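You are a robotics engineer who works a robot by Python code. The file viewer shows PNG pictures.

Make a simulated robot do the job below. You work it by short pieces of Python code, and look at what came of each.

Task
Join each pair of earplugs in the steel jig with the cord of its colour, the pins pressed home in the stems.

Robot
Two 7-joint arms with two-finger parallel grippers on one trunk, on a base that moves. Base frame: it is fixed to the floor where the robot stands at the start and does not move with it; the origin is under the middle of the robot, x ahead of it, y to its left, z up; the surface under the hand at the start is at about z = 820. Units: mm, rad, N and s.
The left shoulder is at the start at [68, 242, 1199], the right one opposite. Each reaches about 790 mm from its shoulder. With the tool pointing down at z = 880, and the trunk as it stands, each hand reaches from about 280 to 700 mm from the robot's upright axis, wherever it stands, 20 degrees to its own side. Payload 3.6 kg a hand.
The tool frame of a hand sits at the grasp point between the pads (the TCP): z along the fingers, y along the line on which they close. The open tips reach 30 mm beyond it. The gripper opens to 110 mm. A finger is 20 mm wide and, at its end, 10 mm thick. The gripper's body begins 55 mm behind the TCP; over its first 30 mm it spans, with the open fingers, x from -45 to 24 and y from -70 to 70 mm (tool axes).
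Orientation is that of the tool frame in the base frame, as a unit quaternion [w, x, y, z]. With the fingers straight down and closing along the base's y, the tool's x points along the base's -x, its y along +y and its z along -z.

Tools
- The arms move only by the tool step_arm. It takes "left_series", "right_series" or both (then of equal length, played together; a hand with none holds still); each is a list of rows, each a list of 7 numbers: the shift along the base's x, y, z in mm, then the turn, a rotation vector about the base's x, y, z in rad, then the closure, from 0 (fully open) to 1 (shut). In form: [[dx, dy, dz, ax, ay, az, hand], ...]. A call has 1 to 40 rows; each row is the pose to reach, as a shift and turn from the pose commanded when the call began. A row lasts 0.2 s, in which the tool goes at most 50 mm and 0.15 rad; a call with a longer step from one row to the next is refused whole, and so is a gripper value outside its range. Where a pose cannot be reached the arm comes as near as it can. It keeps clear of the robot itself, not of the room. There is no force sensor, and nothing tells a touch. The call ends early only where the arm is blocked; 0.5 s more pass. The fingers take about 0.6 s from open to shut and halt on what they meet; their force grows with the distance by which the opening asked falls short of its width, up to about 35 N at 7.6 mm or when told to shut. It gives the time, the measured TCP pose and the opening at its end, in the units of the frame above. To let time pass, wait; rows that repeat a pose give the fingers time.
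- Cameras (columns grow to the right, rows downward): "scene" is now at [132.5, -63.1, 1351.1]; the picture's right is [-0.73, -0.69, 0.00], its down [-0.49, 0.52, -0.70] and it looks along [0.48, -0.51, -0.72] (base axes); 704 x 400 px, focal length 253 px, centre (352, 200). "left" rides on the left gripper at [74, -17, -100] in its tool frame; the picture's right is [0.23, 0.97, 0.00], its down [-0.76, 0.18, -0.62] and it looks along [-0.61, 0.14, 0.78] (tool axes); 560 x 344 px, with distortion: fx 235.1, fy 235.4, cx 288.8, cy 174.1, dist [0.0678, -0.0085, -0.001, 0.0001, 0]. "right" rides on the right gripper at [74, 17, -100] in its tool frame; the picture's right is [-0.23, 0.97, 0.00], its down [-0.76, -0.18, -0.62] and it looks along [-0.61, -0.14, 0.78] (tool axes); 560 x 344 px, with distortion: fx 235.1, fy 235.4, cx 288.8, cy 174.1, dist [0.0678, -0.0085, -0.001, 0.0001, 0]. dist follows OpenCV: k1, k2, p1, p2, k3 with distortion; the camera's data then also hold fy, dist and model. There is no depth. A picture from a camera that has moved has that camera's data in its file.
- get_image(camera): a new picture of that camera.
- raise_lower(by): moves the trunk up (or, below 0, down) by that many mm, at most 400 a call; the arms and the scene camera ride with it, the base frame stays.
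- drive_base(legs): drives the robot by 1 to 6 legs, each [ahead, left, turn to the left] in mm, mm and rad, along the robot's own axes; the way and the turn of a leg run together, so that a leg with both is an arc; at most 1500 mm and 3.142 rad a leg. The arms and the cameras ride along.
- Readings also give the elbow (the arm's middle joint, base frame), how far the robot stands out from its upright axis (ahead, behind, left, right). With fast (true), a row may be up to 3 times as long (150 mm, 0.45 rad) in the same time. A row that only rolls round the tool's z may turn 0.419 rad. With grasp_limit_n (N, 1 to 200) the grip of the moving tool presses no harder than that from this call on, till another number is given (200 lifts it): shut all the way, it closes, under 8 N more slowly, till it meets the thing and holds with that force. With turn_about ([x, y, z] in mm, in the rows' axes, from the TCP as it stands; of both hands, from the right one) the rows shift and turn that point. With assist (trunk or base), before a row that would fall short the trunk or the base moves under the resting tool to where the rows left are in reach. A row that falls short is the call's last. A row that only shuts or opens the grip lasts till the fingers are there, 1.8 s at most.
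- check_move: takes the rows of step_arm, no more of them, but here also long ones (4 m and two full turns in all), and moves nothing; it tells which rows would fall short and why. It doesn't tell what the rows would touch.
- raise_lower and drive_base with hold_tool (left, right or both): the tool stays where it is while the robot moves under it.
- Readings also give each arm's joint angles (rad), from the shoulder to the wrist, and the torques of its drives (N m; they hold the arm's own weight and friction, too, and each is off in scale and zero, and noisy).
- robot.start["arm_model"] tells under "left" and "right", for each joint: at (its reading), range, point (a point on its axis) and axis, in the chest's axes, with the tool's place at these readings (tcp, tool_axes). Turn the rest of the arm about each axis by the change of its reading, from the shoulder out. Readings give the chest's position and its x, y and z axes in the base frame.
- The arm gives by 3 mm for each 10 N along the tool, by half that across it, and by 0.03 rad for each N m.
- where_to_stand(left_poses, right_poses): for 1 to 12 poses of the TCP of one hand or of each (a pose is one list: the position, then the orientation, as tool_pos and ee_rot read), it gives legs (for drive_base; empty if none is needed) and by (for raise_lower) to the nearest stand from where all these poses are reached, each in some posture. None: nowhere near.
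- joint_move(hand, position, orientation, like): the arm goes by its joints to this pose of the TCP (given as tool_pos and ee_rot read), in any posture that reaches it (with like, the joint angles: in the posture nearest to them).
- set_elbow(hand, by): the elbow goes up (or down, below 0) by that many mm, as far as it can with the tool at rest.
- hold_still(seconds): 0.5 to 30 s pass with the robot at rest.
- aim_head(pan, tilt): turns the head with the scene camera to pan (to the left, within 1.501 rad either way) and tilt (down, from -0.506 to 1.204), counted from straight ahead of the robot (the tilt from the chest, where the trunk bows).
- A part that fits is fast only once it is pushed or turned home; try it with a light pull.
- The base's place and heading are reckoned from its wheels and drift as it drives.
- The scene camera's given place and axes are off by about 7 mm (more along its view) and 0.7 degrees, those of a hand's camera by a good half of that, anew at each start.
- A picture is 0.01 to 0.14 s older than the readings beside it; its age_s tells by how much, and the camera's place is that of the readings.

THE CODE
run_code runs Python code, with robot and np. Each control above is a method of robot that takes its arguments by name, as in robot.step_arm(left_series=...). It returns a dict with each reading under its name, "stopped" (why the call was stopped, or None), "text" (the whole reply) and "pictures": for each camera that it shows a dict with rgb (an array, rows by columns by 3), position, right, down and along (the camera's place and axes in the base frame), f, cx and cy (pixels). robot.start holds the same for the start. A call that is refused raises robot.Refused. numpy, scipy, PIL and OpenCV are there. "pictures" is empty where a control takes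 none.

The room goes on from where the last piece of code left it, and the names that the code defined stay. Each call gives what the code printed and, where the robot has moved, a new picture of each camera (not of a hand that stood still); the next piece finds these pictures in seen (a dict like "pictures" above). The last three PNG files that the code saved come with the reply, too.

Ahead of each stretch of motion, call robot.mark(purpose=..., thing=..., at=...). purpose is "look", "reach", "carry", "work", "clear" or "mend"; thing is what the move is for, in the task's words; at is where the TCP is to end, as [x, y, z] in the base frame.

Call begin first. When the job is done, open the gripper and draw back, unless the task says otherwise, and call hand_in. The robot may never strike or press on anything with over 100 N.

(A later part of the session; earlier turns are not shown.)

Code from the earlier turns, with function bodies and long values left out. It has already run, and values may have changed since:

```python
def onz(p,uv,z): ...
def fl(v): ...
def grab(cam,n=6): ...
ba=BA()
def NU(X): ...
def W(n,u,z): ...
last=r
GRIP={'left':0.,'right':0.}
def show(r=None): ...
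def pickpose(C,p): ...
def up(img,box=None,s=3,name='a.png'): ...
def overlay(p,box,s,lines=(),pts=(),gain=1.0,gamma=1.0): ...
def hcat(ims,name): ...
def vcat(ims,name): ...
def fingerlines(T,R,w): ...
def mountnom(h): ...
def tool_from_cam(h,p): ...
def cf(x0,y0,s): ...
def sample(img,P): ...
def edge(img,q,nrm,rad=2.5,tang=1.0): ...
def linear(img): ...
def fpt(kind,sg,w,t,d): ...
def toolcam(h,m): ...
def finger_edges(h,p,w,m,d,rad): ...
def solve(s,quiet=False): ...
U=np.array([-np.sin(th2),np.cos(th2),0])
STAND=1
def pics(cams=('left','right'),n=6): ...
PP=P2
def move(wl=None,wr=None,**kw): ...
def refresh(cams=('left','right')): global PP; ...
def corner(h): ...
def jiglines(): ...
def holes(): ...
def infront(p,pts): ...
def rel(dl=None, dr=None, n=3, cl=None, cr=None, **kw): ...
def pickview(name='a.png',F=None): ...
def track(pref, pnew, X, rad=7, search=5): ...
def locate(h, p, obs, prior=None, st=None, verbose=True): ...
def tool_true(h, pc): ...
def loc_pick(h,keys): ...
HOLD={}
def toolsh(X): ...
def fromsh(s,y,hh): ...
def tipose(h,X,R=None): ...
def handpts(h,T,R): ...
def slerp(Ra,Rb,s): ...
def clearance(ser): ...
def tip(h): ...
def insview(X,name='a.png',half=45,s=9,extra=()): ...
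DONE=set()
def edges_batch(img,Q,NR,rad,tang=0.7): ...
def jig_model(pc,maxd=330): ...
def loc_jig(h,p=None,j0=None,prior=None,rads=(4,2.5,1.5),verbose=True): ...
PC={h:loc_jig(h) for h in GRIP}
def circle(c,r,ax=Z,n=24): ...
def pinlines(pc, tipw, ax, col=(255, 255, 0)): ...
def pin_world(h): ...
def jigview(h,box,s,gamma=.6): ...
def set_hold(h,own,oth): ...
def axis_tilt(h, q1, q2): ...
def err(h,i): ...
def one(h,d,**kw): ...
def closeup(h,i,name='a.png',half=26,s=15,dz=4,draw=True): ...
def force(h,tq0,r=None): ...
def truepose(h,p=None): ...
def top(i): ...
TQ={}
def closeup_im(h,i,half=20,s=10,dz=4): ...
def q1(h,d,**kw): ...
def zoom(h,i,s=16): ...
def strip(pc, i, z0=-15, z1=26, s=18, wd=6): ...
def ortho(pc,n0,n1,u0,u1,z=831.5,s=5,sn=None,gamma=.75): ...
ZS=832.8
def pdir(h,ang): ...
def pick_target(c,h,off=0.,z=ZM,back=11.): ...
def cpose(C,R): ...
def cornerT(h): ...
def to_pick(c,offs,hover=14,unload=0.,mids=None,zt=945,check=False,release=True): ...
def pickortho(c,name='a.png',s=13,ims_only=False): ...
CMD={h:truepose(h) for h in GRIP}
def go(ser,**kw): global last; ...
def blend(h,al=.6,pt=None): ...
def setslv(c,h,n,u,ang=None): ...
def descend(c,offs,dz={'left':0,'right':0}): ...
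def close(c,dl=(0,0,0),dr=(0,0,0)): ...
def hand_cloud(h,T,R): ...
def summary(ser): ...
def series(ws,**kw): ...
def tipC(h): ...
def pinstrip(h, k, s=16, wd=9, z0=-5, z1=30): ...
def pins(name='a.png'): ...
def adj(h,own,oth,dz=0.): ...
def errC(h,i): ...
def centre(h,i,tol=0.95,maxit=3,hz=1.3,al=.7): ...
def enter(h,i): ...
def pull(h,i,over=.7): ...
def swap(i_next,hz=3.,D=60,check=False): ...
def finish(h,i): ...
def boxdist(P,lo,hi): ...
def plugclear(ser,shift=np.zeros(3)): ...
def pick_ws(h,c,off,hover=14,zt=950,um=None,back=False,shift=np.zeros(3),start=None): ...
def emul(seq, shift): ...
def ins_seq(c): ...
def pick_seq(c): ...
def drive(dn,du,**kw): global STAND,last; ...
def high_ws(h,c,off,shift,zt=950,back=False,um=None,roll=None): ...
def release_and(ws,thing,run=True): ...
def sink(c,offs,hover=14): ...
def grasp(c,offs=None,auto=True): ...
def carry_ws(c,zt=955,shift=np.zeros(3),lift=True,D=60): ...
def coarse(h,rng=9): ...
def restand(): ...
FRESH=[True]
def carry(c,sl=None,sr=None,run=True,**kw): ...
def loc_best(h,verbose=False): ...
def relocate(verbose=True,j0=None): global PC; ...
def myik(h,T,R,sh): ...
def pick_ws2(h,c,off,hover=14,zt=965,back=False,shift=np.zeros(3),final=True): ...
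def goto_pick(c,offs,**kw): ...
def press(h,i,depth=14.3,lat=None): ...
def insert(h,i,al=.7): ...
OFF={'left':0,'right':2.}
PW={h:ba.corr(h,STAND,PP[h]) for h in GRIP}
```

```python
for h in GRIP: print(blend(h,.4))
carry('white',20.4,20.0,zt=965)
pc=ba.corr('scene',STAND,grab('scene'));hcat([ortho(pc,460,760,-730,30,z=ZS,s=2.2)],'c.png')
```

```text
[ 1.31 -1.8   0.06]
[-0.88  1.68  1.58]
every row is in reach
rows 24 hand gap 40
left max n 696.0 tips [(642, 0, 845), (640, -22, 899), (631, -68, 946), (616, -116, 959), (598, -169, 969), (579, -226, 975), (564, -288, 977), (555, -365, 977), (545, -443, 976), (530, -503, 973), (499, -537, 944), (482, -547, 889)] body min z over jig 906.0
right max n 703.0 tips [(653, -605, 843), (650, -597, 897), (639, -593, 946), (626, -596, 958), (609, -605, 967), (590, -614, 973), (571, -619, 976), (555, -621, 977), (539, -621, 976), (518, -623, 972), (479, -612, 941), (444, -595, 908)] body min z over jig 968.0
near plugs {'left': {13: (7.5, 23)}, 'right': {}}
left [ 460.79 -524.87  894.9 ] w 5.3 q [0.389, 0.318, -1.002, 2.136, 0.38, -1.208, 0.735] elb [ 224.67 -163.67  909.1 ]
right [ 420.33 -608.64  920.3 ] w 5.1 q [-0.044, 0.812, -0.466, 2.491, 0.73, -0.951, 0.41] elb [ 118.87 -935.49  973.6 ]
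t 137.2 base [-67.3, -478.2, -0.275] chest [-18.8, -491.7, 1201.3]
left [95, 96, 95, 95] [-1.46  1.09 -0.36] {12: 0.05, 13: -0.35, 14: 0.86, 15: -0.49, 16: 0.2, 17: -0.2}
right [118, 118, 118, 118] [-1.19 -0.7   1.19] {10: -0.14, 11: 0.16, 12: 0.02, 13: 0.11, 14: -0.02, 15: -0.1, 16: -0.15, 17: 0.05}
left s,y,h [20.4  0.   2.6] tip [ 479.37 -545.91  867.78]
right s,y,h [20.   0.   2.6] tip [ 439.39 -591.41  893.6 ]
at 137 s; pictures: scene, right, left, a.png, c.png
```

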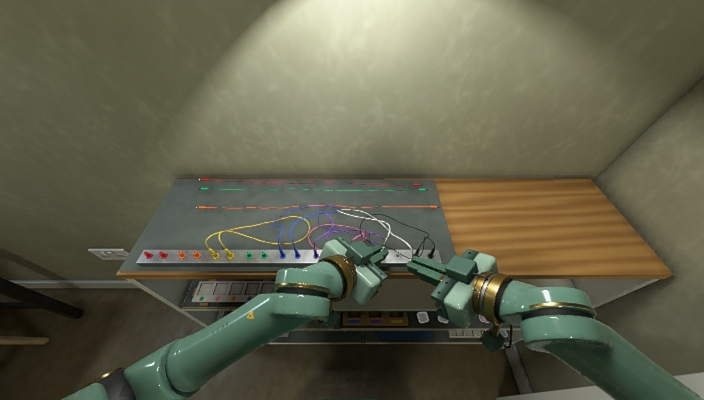

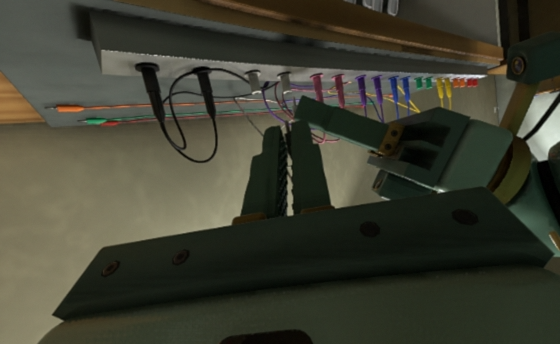

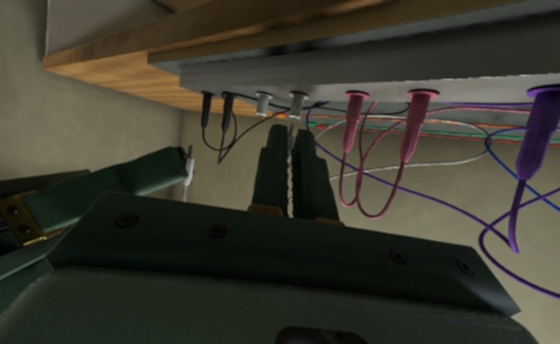

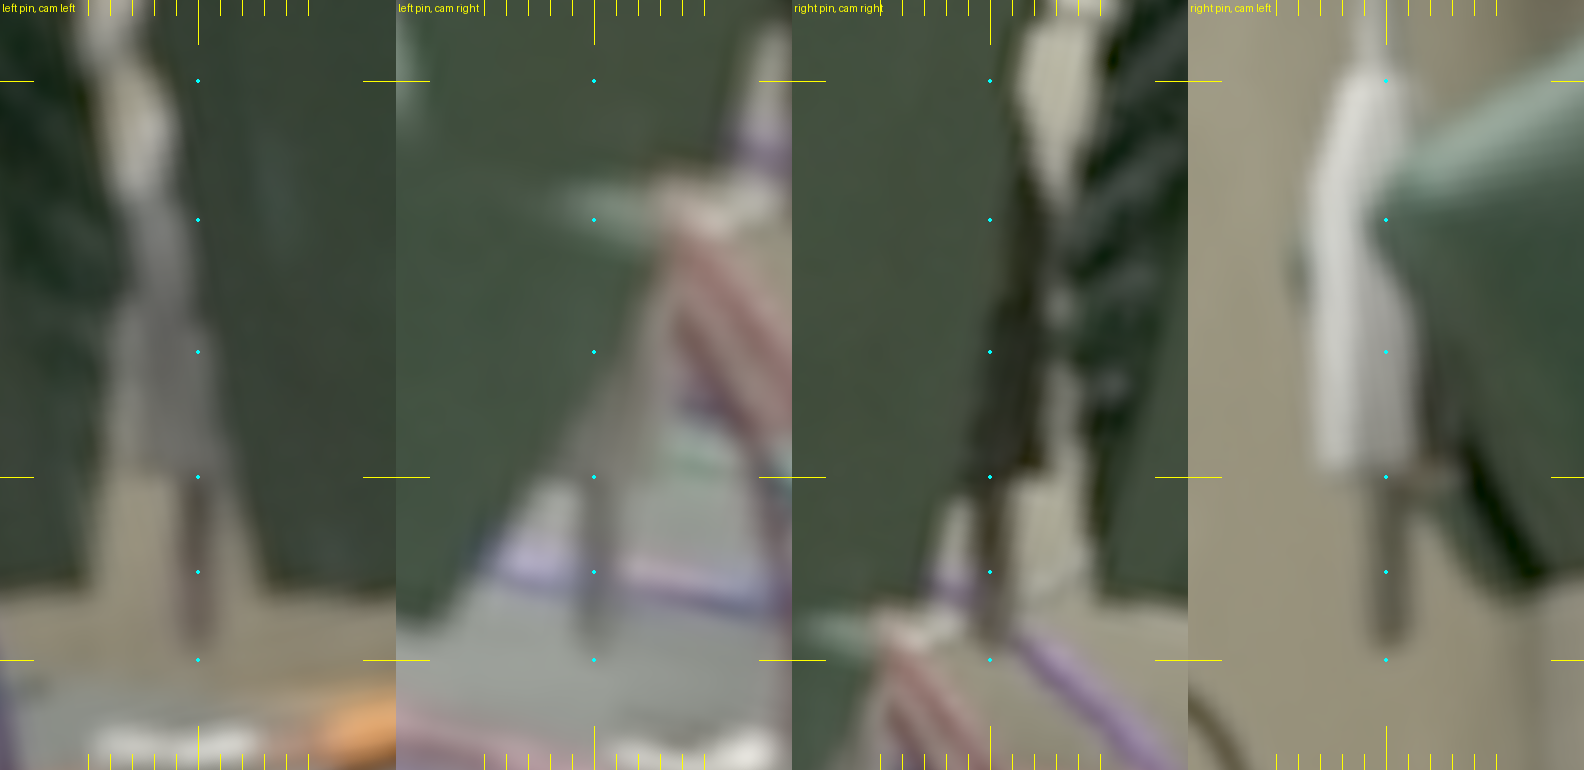

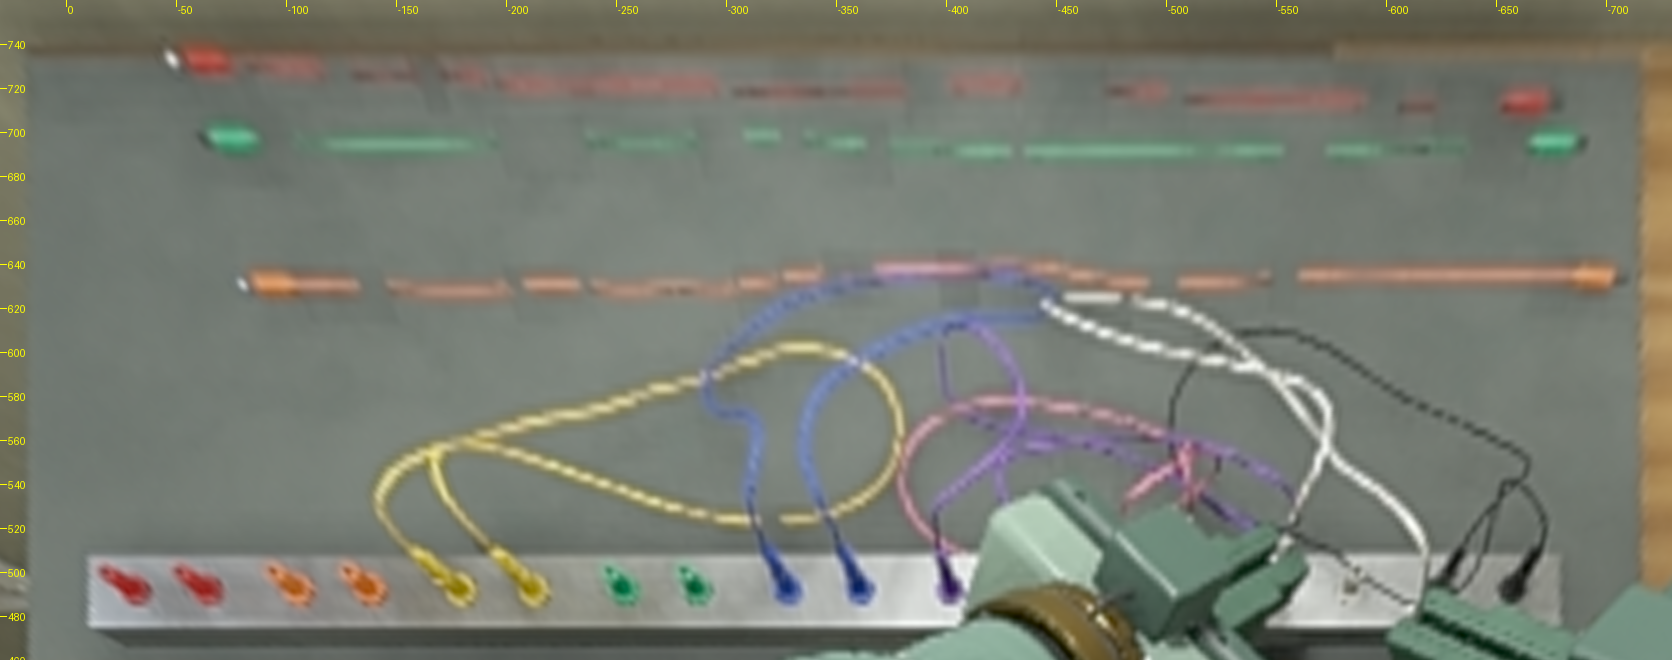

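```python
adj('left',-.05,.05,0);adj('right',0,.2,.3);blend('right',.7,HOLD['right'])
ims=centre('left',14,maxit=1)
relocate()
hcat([strip(PC['left'],14,s=26,z1=14,wd=8),strip(PC['right'],14,s=26,z1=14,wd=8),ims[-1]],'a.png');print(err('left',14))
```

```text
left s,y,h [20.4   0.06  2.55]
right s,y,h [19.7   0.02  2.8 ]
left centre [-4.18  2.16  4.78] [-2.91  1.52  5.15] -> [-0.87  0.39  1.26]
left [94, 94, 69, 93] [-2.14  0.92  0.43] {12: 0.0, 13: -0.36, 14: 0.62, 15: 0.36, 16: -0.06, 17: -0.17}
right [118, 118, 105, 118] [-0.92 -0.76  1.16] {10: -0.15, 11: 0.1, 12: -0.0, 13: 0.2, 14: 0.01, 15: -0.1, 16: -0.15, 17: 0.05}
[-0.87  0.39  1.26]
at 138 s; pictures: scene, left, a.png
```

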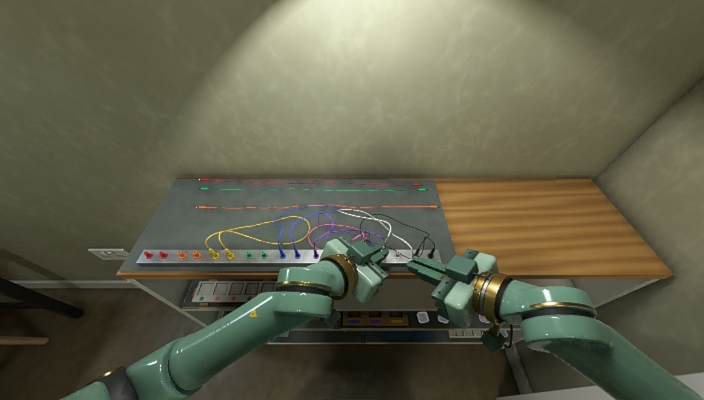

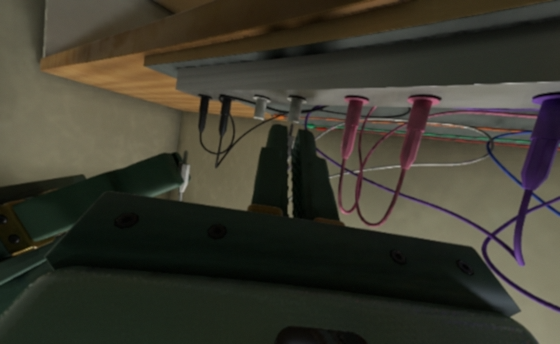

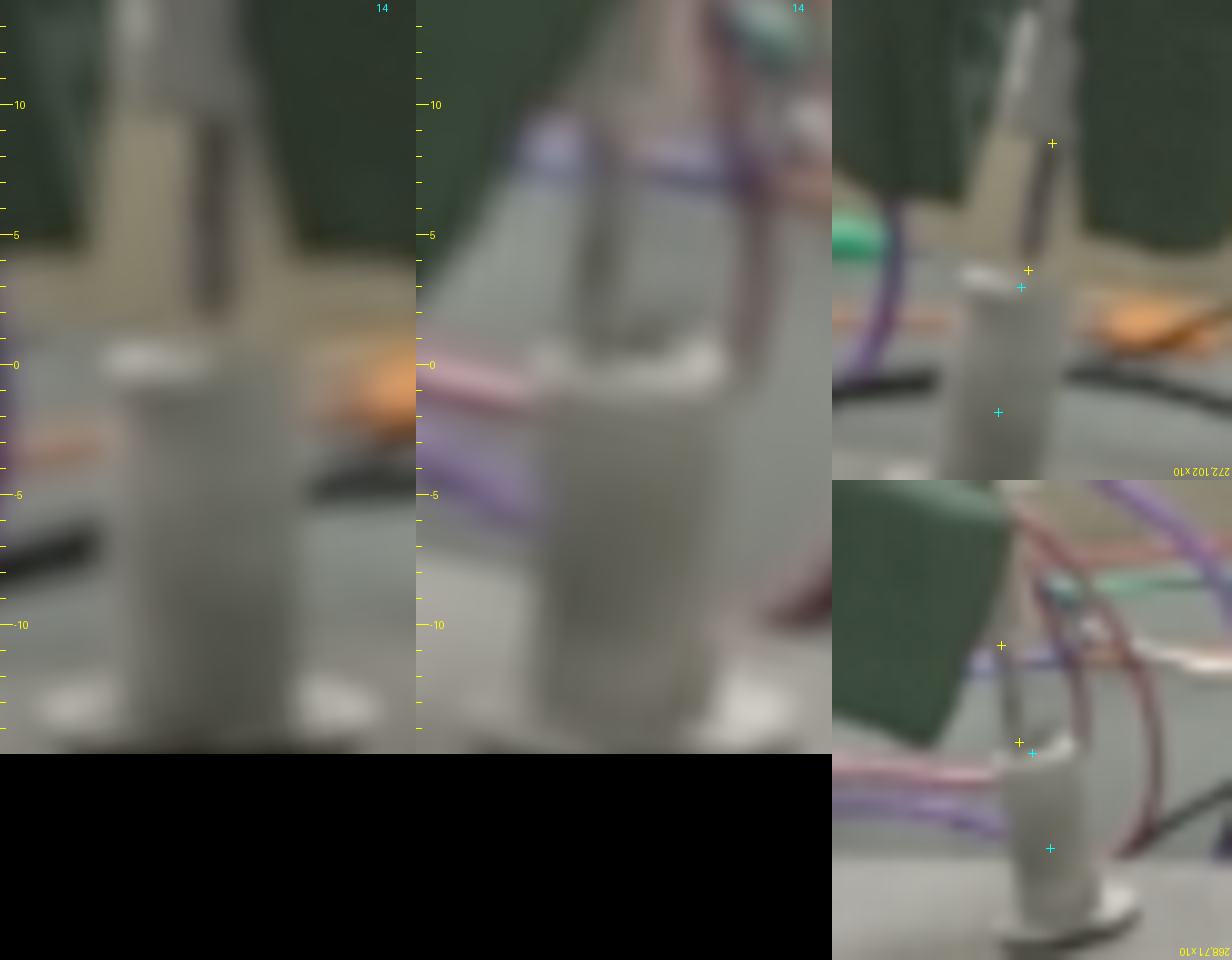

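```python
def enter_finish(h,i):
    ims=enter(h,i);e=err(h,i)
    if (e[2]<-1.45 and np.hypot(*e[:2])<1.0) or (e[2]<-1.1 and np.hypot(*e[:2])<.5): ims+=finish(h,i)[-3:]
    return ims
hcat(enter_finish('left',14),'a.png')
hcat([strip(PC['left'],i,s=20) for i in(12,13)]+[strip(PC['right'],i,s=20) for i in(16,17)],'b.png')
```

```text
left enter [-0.87  0.39  1.26] [-0.52  0.23  1.28] -> [ 0.67 -0.93 -1.61] F [ 2.   -2.02 -3.76]
at 139 s; pictures: scene, a.png, b.png
```

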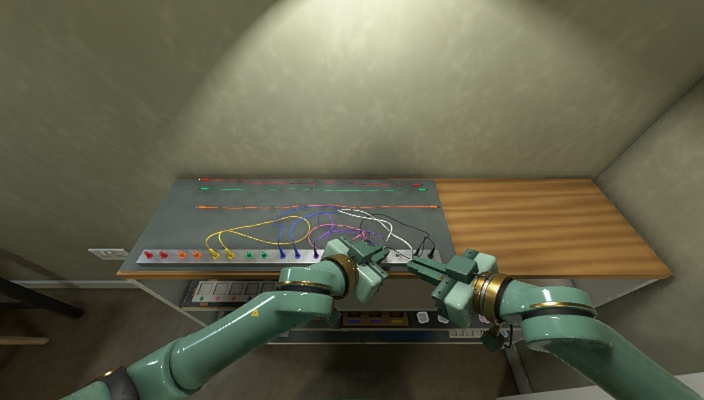

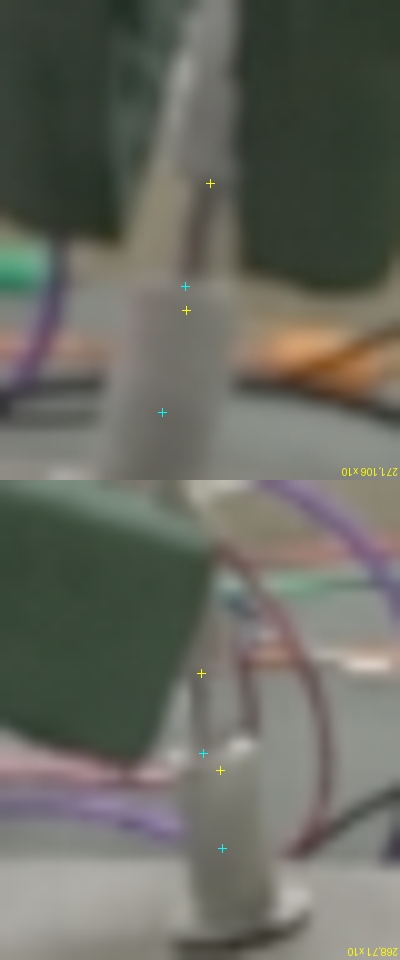

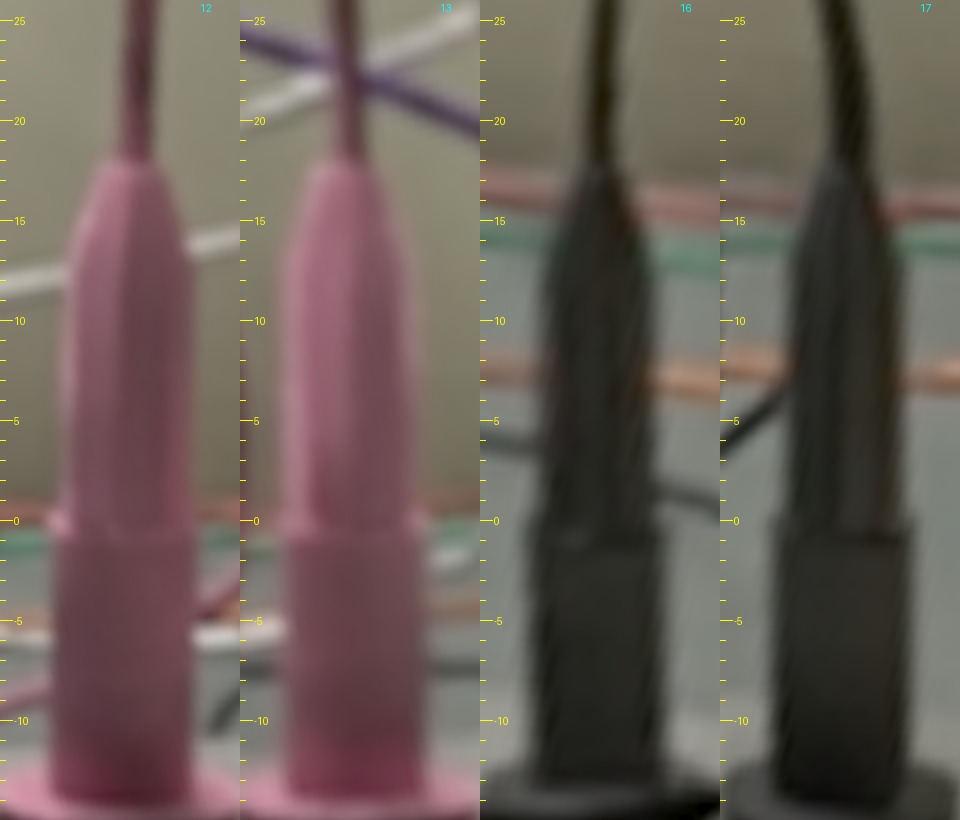

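```python
ims=press('left',14,lat=(-.3,.3));st=[strip(PC['right'],14,s=23)]
if err('left',14)[2]<-7.8: ims+=pull('left',14);st.append(strip(PC['right'],14,s=23))
hcat(ims+st,'a.png')
```

```text
left press [ 1.32 -1.55 -9.02] F [ -0.06  -0.64 -10.72] w 5.3
left pull 5.9 [ 1.31 -1.44 -9.15] F [ 1.22 -0.97 -0.95]
at 141 s; pictures: scene, left, a.png
```

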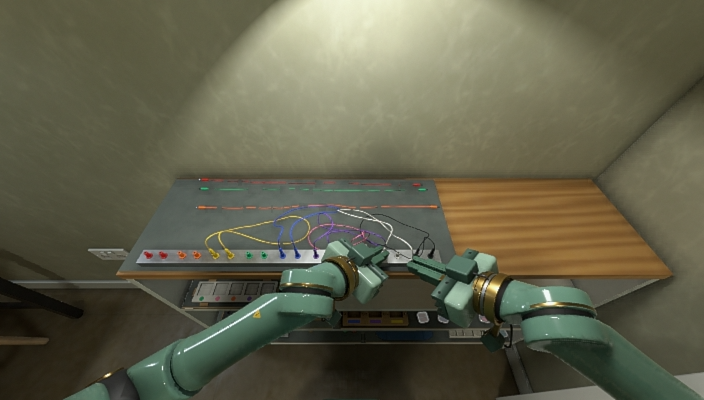

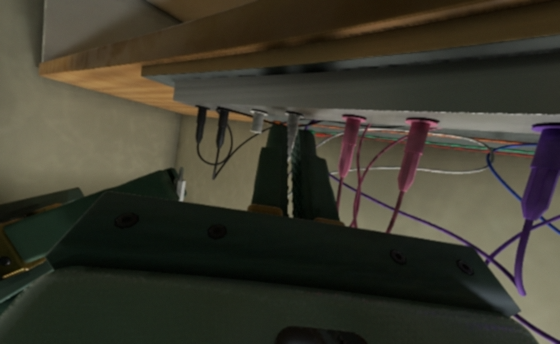

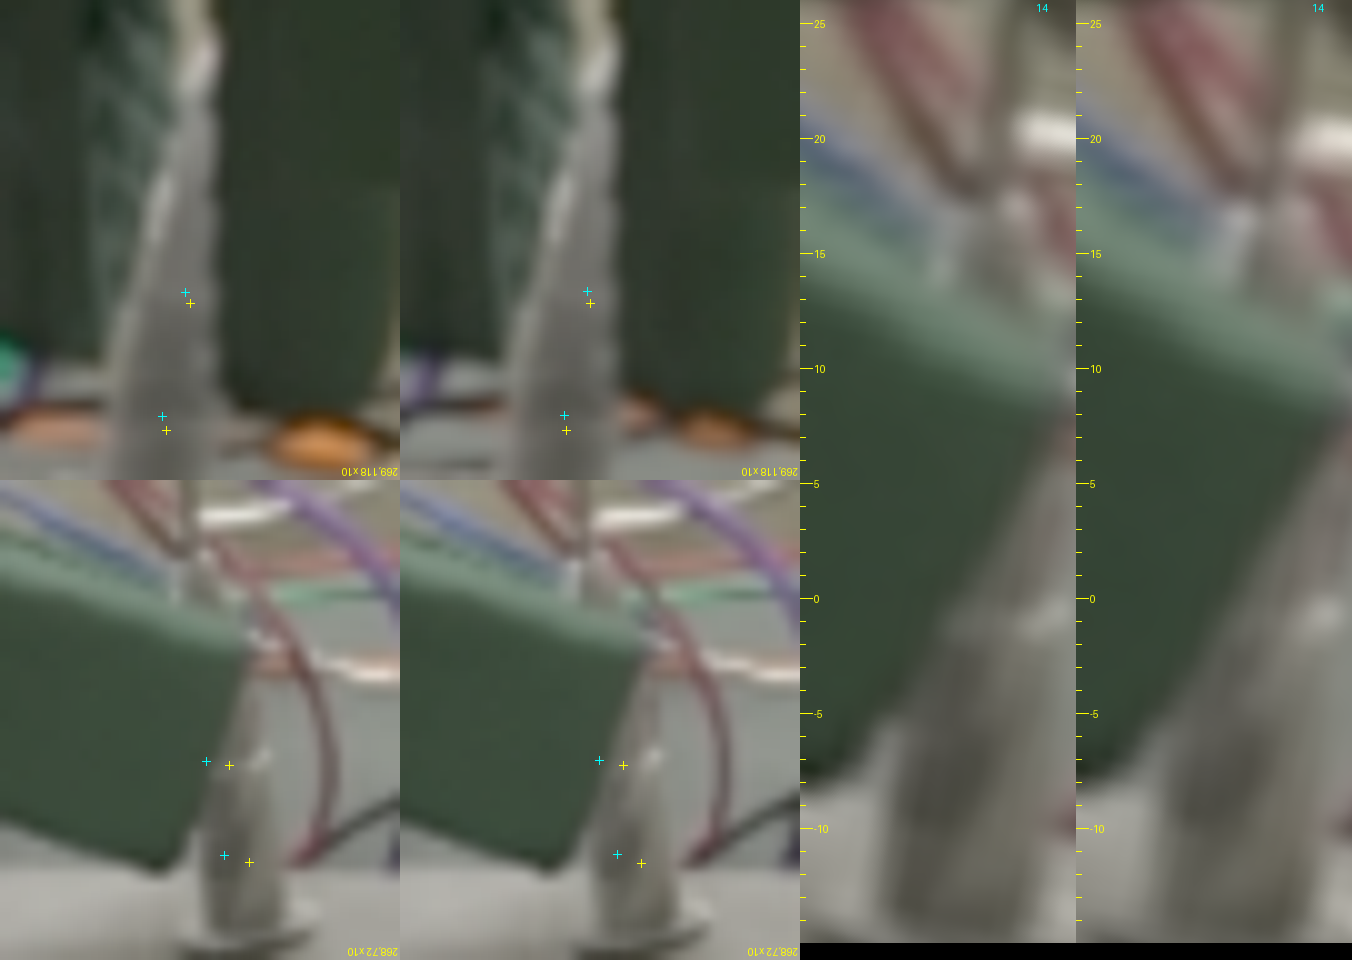

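```python
robot.mark(purpose='work',thing='white cord, left pin pressed home',at=fl(CMD['left'][0]+W(-1.3,1.5,-5.5)))
q1('left',[[-1.2,1.3,-.5],[-1.4,1.6,-3],[-1.4,1.6,-5.7]]);print(err('left',14),force('left',TQ['left']))
st=[closeup_im('left',14),strip(PC['right'],14,s=23,wd=8)]
hcat(st,'a.png')
```

```text
[ 0.04  0.01 -8.95] [-2.46  4.1  -9.87]
at 142 s; pictures: scene, a.png
```

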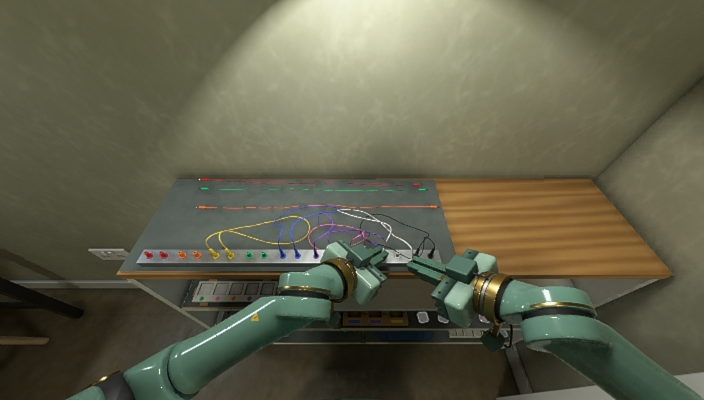

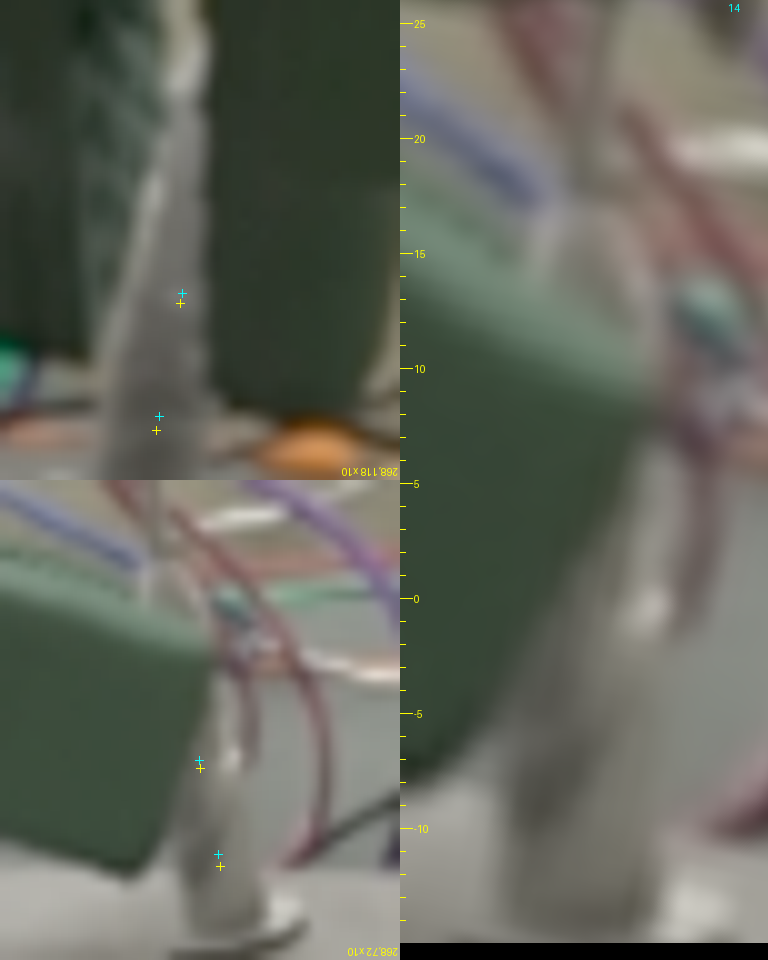

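```python
pull('left',14)
if swap(15):
    ims=centre('right',15,maxit=1,al=.6)
    hcat([strip(PC['right'],15,s=26,z1=14,wd=8),strip(PC['left'],15,s=26,z1=14,wd=8),closeup_im('right',15),strip(PC['right'],14,s=20)],'a.png');print(err('right',15))
```

```text
left pull 5.8 [-0.27  0.43 -8.92] F [-0.82  1.86  0.52]
right centre [ 1.61 -0.69  2.76] [ 0.97 -0.41  2.86] -> [0.51 0.47 1.22]
[0.51 0.47 1.22]
at 145 s; pictures: scene, right, left, a.png
```

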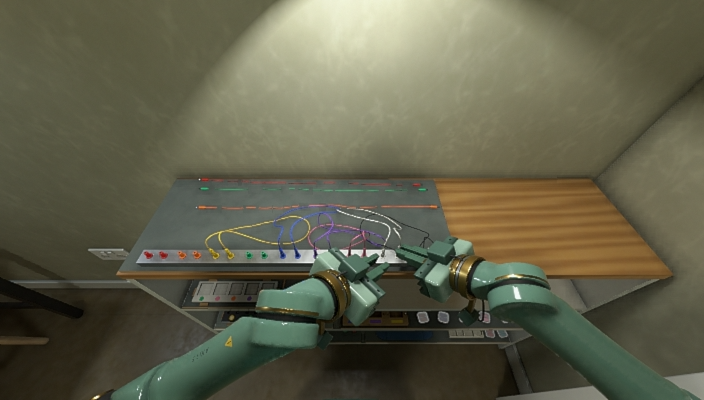

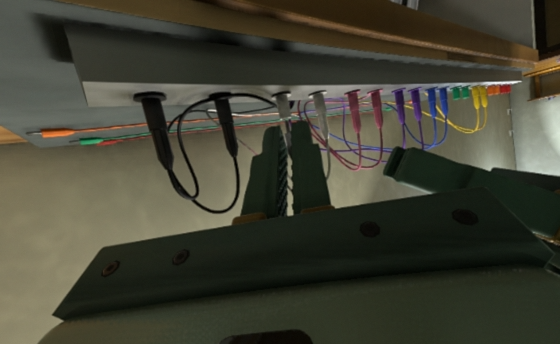

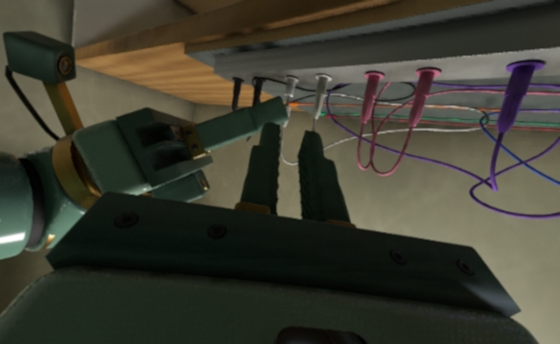

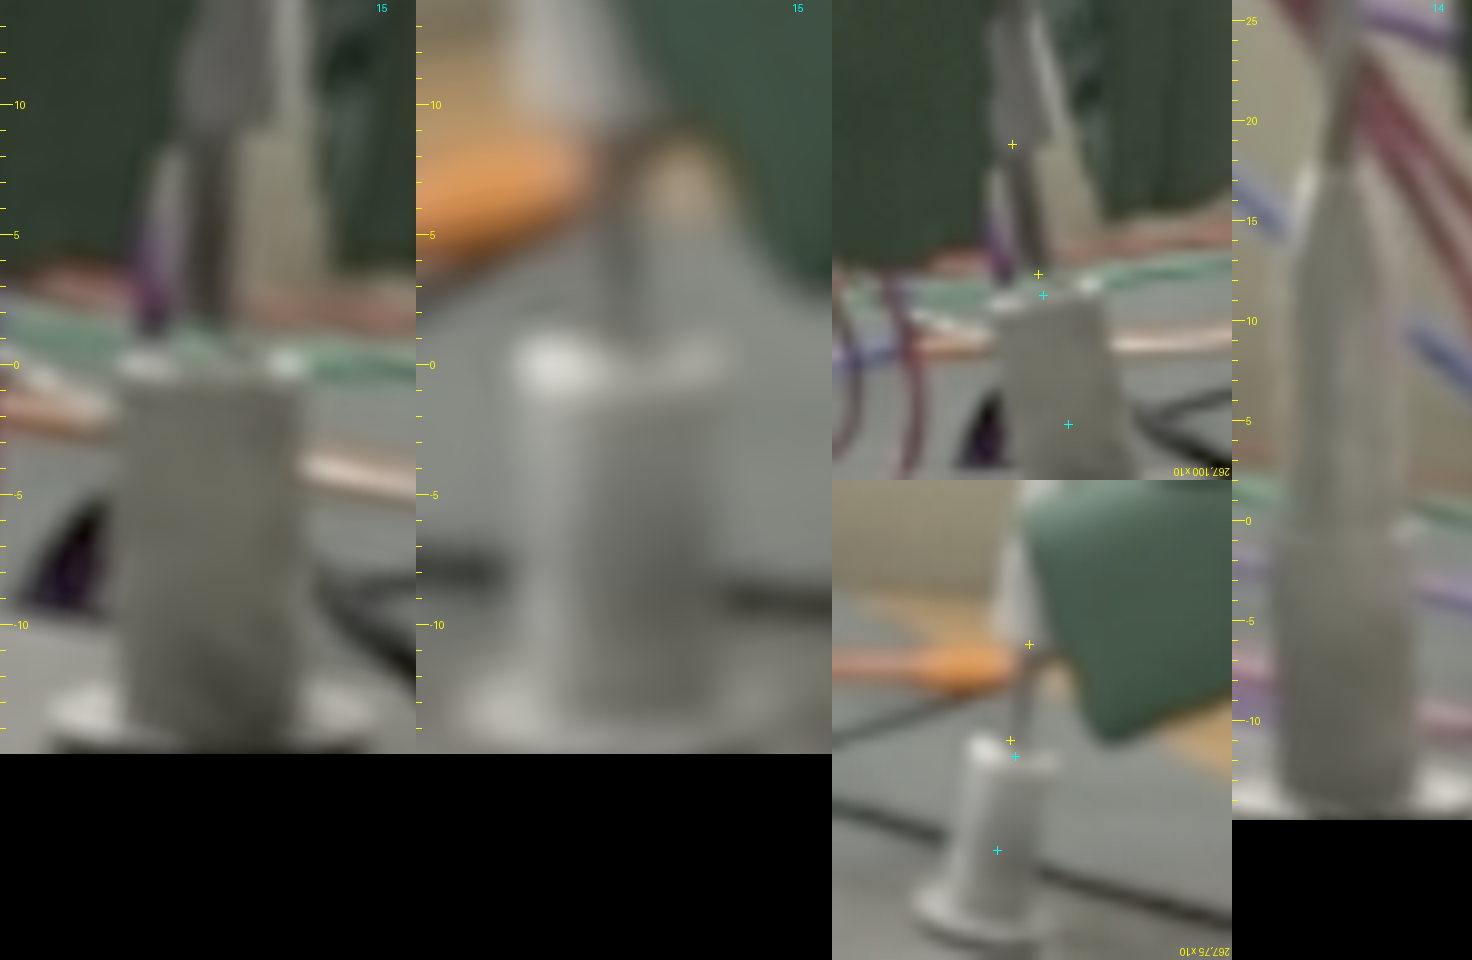

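```python
def finish(h,i):
    o='right' if h=='left' else 'left'
    ims=press(h,i);e=err(h,i)
    if np.hypot(*e[:2])>1.25:
        q1(h,[[-e[0]*.9,-e[1]*.9,0]],n=1);print(h,'square',err(h,i))
    st=[strip(PC[o],i,s=23)]
    if err(h,i)[2]<-7.9: ims+=pull(h,i);st.append(strip(PC[o],i,s=23))
    return ims+st
hcat(enter_finish('right',15),'a.png')
pc=ba.corr('scene',STAND,grab('scene'));hcat([ortho(pc,460,760,-730,30,z=ZS,s=2.2)],'c.png')
```

```text
right enter [0.51 0.47 1.22] [0.31 0.28 1.25] -> [-0.    0.33 -1.33] F [-1.49  0.87 -2.71]
right press [-0.72  0.69 -8.61] F [ -2.56  -0.55 -11.46] w 5.1
right pull 6.3 [-0.92  0.52 -8.57] F [-0.37  0.65 -2.1 ]
at 148 s; pictures: scene, right, a.png, c.png
```

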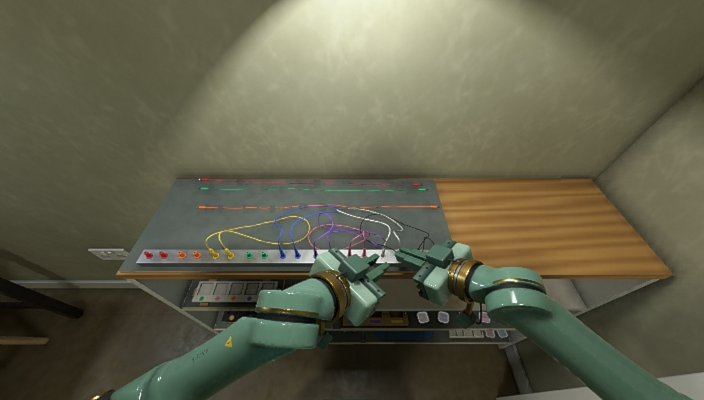

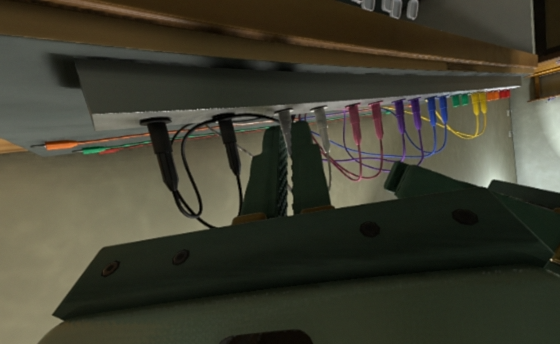

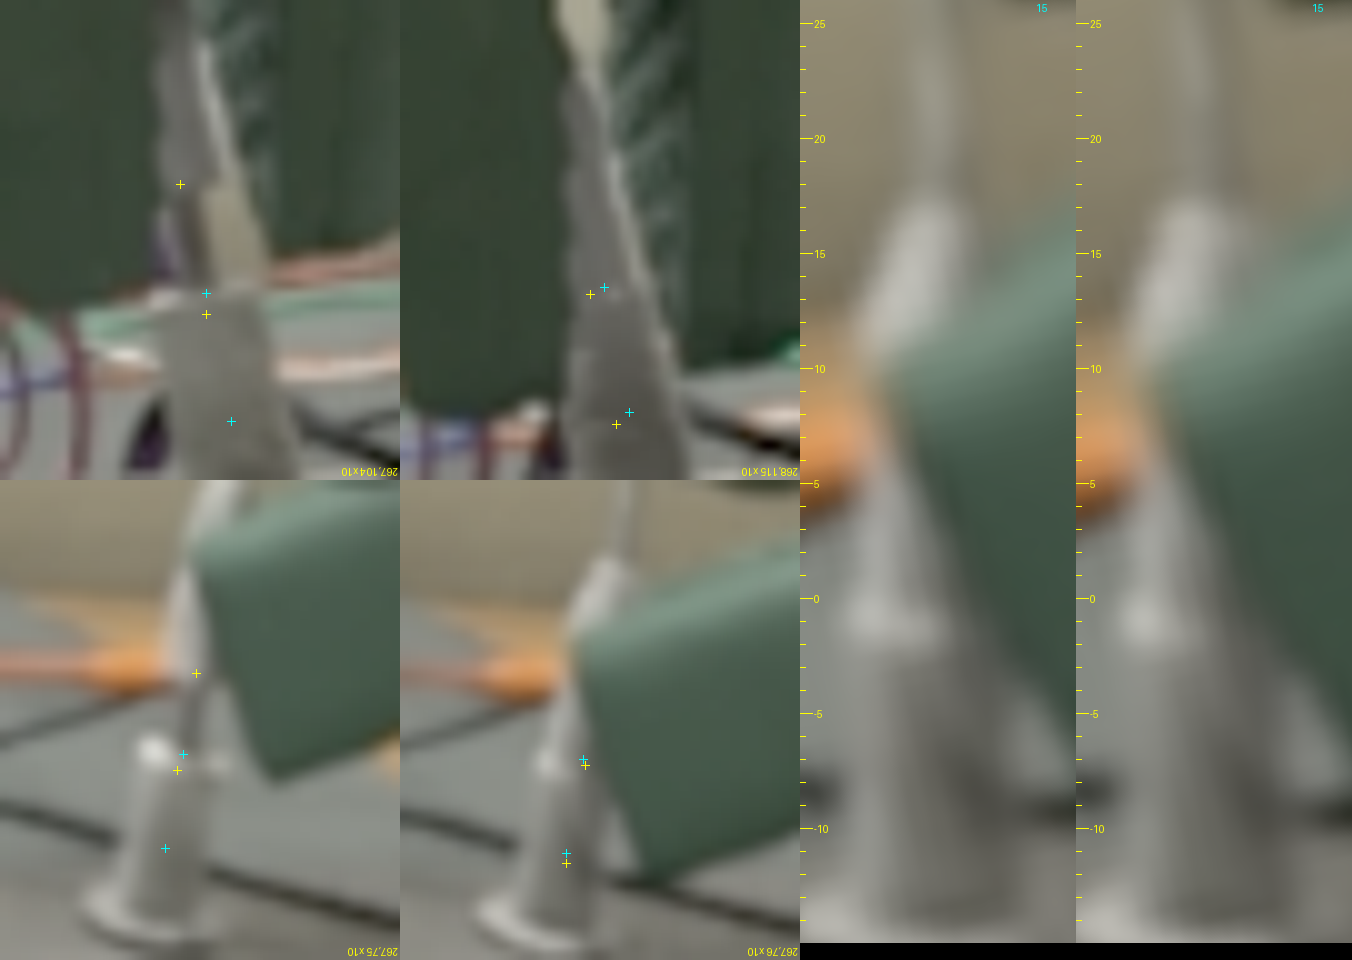

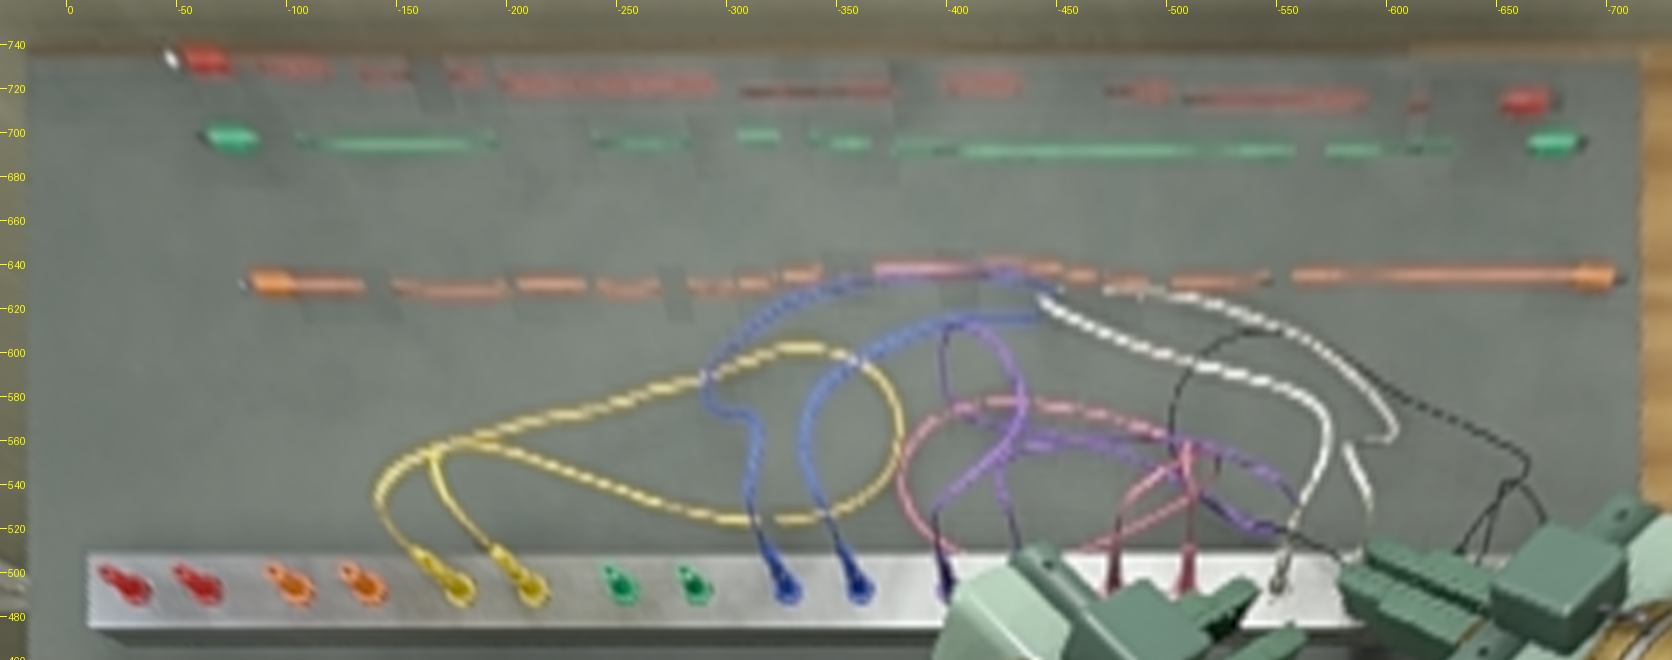

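```python
DONE.add(15)
setslv('orange','left',630.,-86.,ang=0);setslv('orange','right',633.,-702.5,ang=0)
base=NU(np.r_[last['robot x, y, heading'][:2],0]);print(base)
for n0,u0 in((63,-290),(63,-270),(63,-250)):
    sh=W(n0-base[0],u0-base[1],0)
    for c in('orange',):
        print(n0,u0,c,'pick:',emul(pick_seq(c),sh)[:170],[myik(h,*pick_seq(c)[h][1],sh)[0][3] for h in GRIP]);print('      ins:',emul(ins_seq(c),sh)[:170])
hcat([overlay(PW['left'],(270,0,360,120),6,gamma=.6),overlay(ba.cam('L2'),(300,0,390,120),6,gamma=.6),overlay(PW['right'],(100,0,220,240),3,gamma=.6)],'a.png')
```

```text
[  63.04 -478.68    0.  ]
63 -290 orange pick: every row is in reach [np.float64(1.0405008316097946), np.float64(1.1617307592759862)]
      ins: every row is in reach
63 -270 orange pick: every row is in reach [np.float64(0.9879148208899331), np.float64(1.1466601997497055)]
      ins: every row is in reach
63 -250 orange pick: every row is in reach [np.float64(0.9286195609746873), np.float64(1.121888415461409)]
      ins: every row is in reach
at 148 s; pictures: scene, a.png
```

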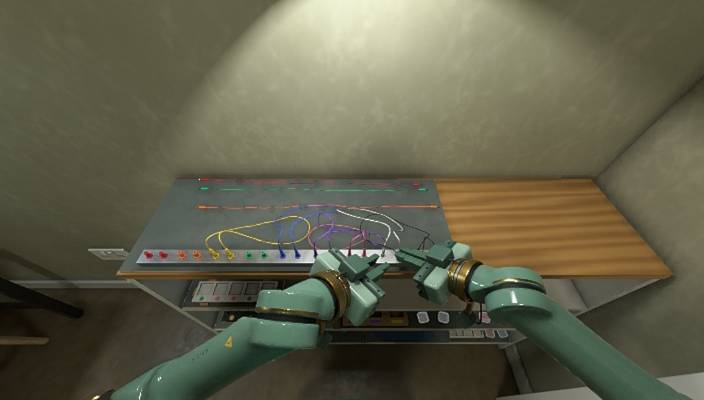

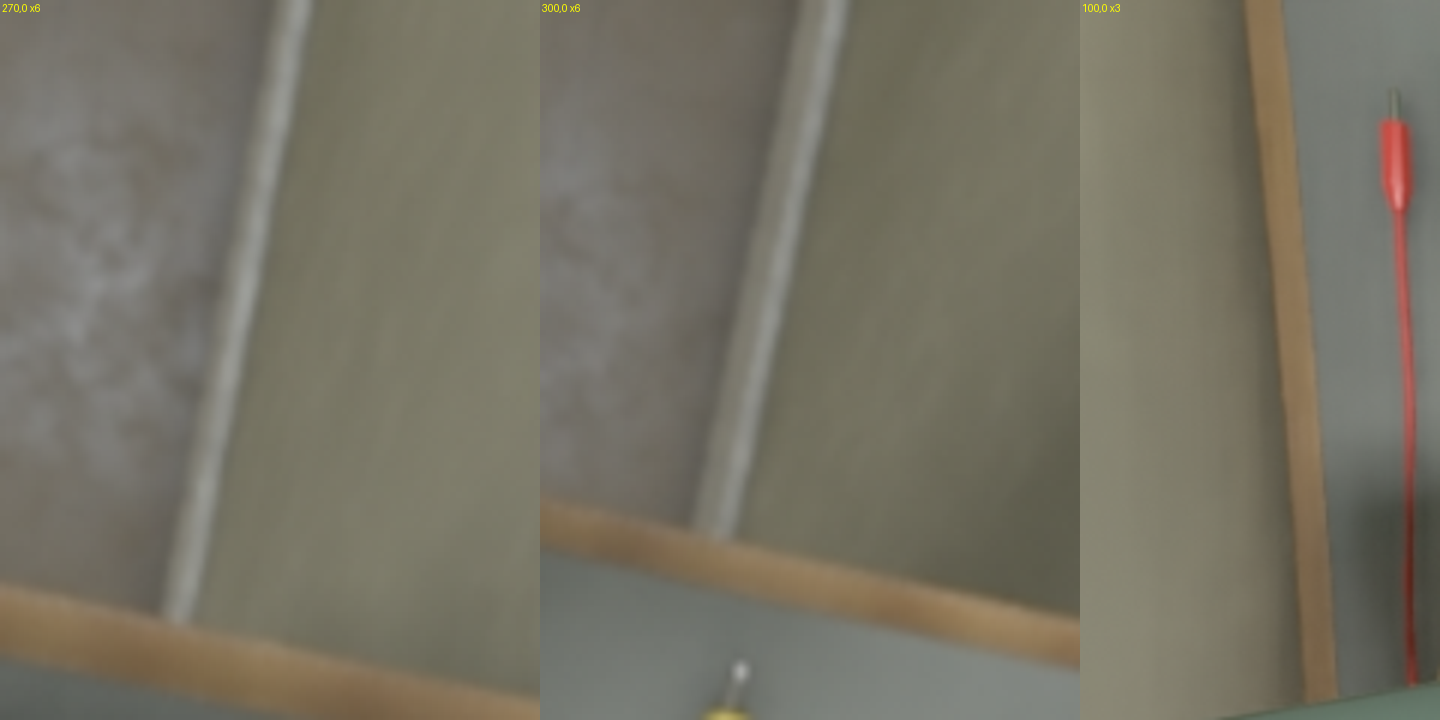

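```python
fa=cf(270,0,6);fb=cf(300,0,6)
for z in(0,80,100,120):
    print(z,[NU(onz(PW['left'],fa(*q),z))[0].round(1) for q in((313,0),(192,620),(275,0),(160,612))],[NU(onz(ba.cam('L2'),fb(*q),z))[0].round(1) for q in((312,0),(193,535),(257,0),(152,525))])
fc=cf(100,0,3);print([NU(onz(PW['right'],fc(x-1080,y),826)) for x,y in((1245,0),(1305,700),(1283,0),(1337,695))])
sh=U*212;OFF={'left':0,'right':0}
ws={h:pick_ws2(h,'orange',0,back=h=='right',shift=sh,final=False) for h in GRIP}
if release_and(ws,'orange cord, both sleeves'):
    drive(0,212);FRESH[0]=True;sink('orange',OFF)
```

```text
0 [np.float64(762.0), np.float64(761.5), np.float64(737.7), np.float64(738.6)] [np.float64(772.1), np.float64(769.7), np.float64(734.4), np.float64(738.4)]
80 [np.float64(751.0), np.float64(750.6), np.float64(728.7), np.float64(729.5)] [np.float64(751.1), np.float64(749.0), np.float64(716.4), np.float64(720.0)]
100 [np.float64(748.3), np.float64(747.9), np.float64(726.5), np.float64(727.2)] [np.float64(745.9), np.float64(743.8), np.float64(711.9), np.float64(715.5)]
120 [np.float64(745.6), np.float64(745.2), np.float64(724.2), np.float64(725.0)] [np.float64(740.7), np.float64(738.6), np.float64(707.4), np.float64(710.9)]
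[array([ 747.63, -700.86,  826.  ]), array([ 747.66, -533.3 ,  826.  ]), array([ 738.62, -700.54,  826.  ]), array([ 738.82, -534.85,  826.  ])]
every row is in reach
rows 20 hand gap 47
left max n 684.0 tips [(441, -536, 904), (444, -524, 914), (455, -496, 933), (470, -467, 945), (492, -434, 955), (518, -401, 963), (545, -372, 965), (572, -345, 964), (601, -321, 961), (626, -303, 956)] body min z over jig 998.0
right max n 687.0 tips [(482, -582, 866), (456, -605, 871), (458, -640, 902), (464, -678, 940), (480, -721, 953), (510, -767, 962), (541, -809, 965), (570, -847, 964), (601, -882, 961), (629, -908, 956)] body min z over jig 890.0
near plugs {'left': {}, 'right': {15: (-1.1, 0), 16: (2.7, 0)}}
left rode [  0.74 204.56  -0.44]
right rode [  0.46 203.53  -0.95]
base [  63.82 -274.01    0.  ] -0.278 [626.0, 289.0, 351.0, 505.0] t 154.6
every row is in reach
near plugs {'left': {}, 'right': {}}
left [ 628.31 -102.46  873.2 ] w 14.4 q [1.415, 0.206, -1.614, 1.084, 1.829, -2.251, 0.15] elb [ 435.95    1.26 1107.  ]
right [ 633.77 -681.4   874.9 ] w 14.4 q [1.168, 0.653, -1.141, 1.196, 1.4, -2.162, -0.377] elb [ 367.02 -683.53 1072.1 ]
t 156.9 base [-11.9, -281.6, -0.278] chest [38.0, -295.1, 1199.1]
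left corner [628.4  -96.73 843.62] sleeve {'n': 630.0, 'u': -86.0, 'ang': np.float64(0.0)}
right corner [ 633.24 -692.02  843.83] sleeve {'n': 633.0, 'u': -702.5, 'ang': np.float64(0.0)}
at 157 s; pictures: scene, right, left, a.png
```

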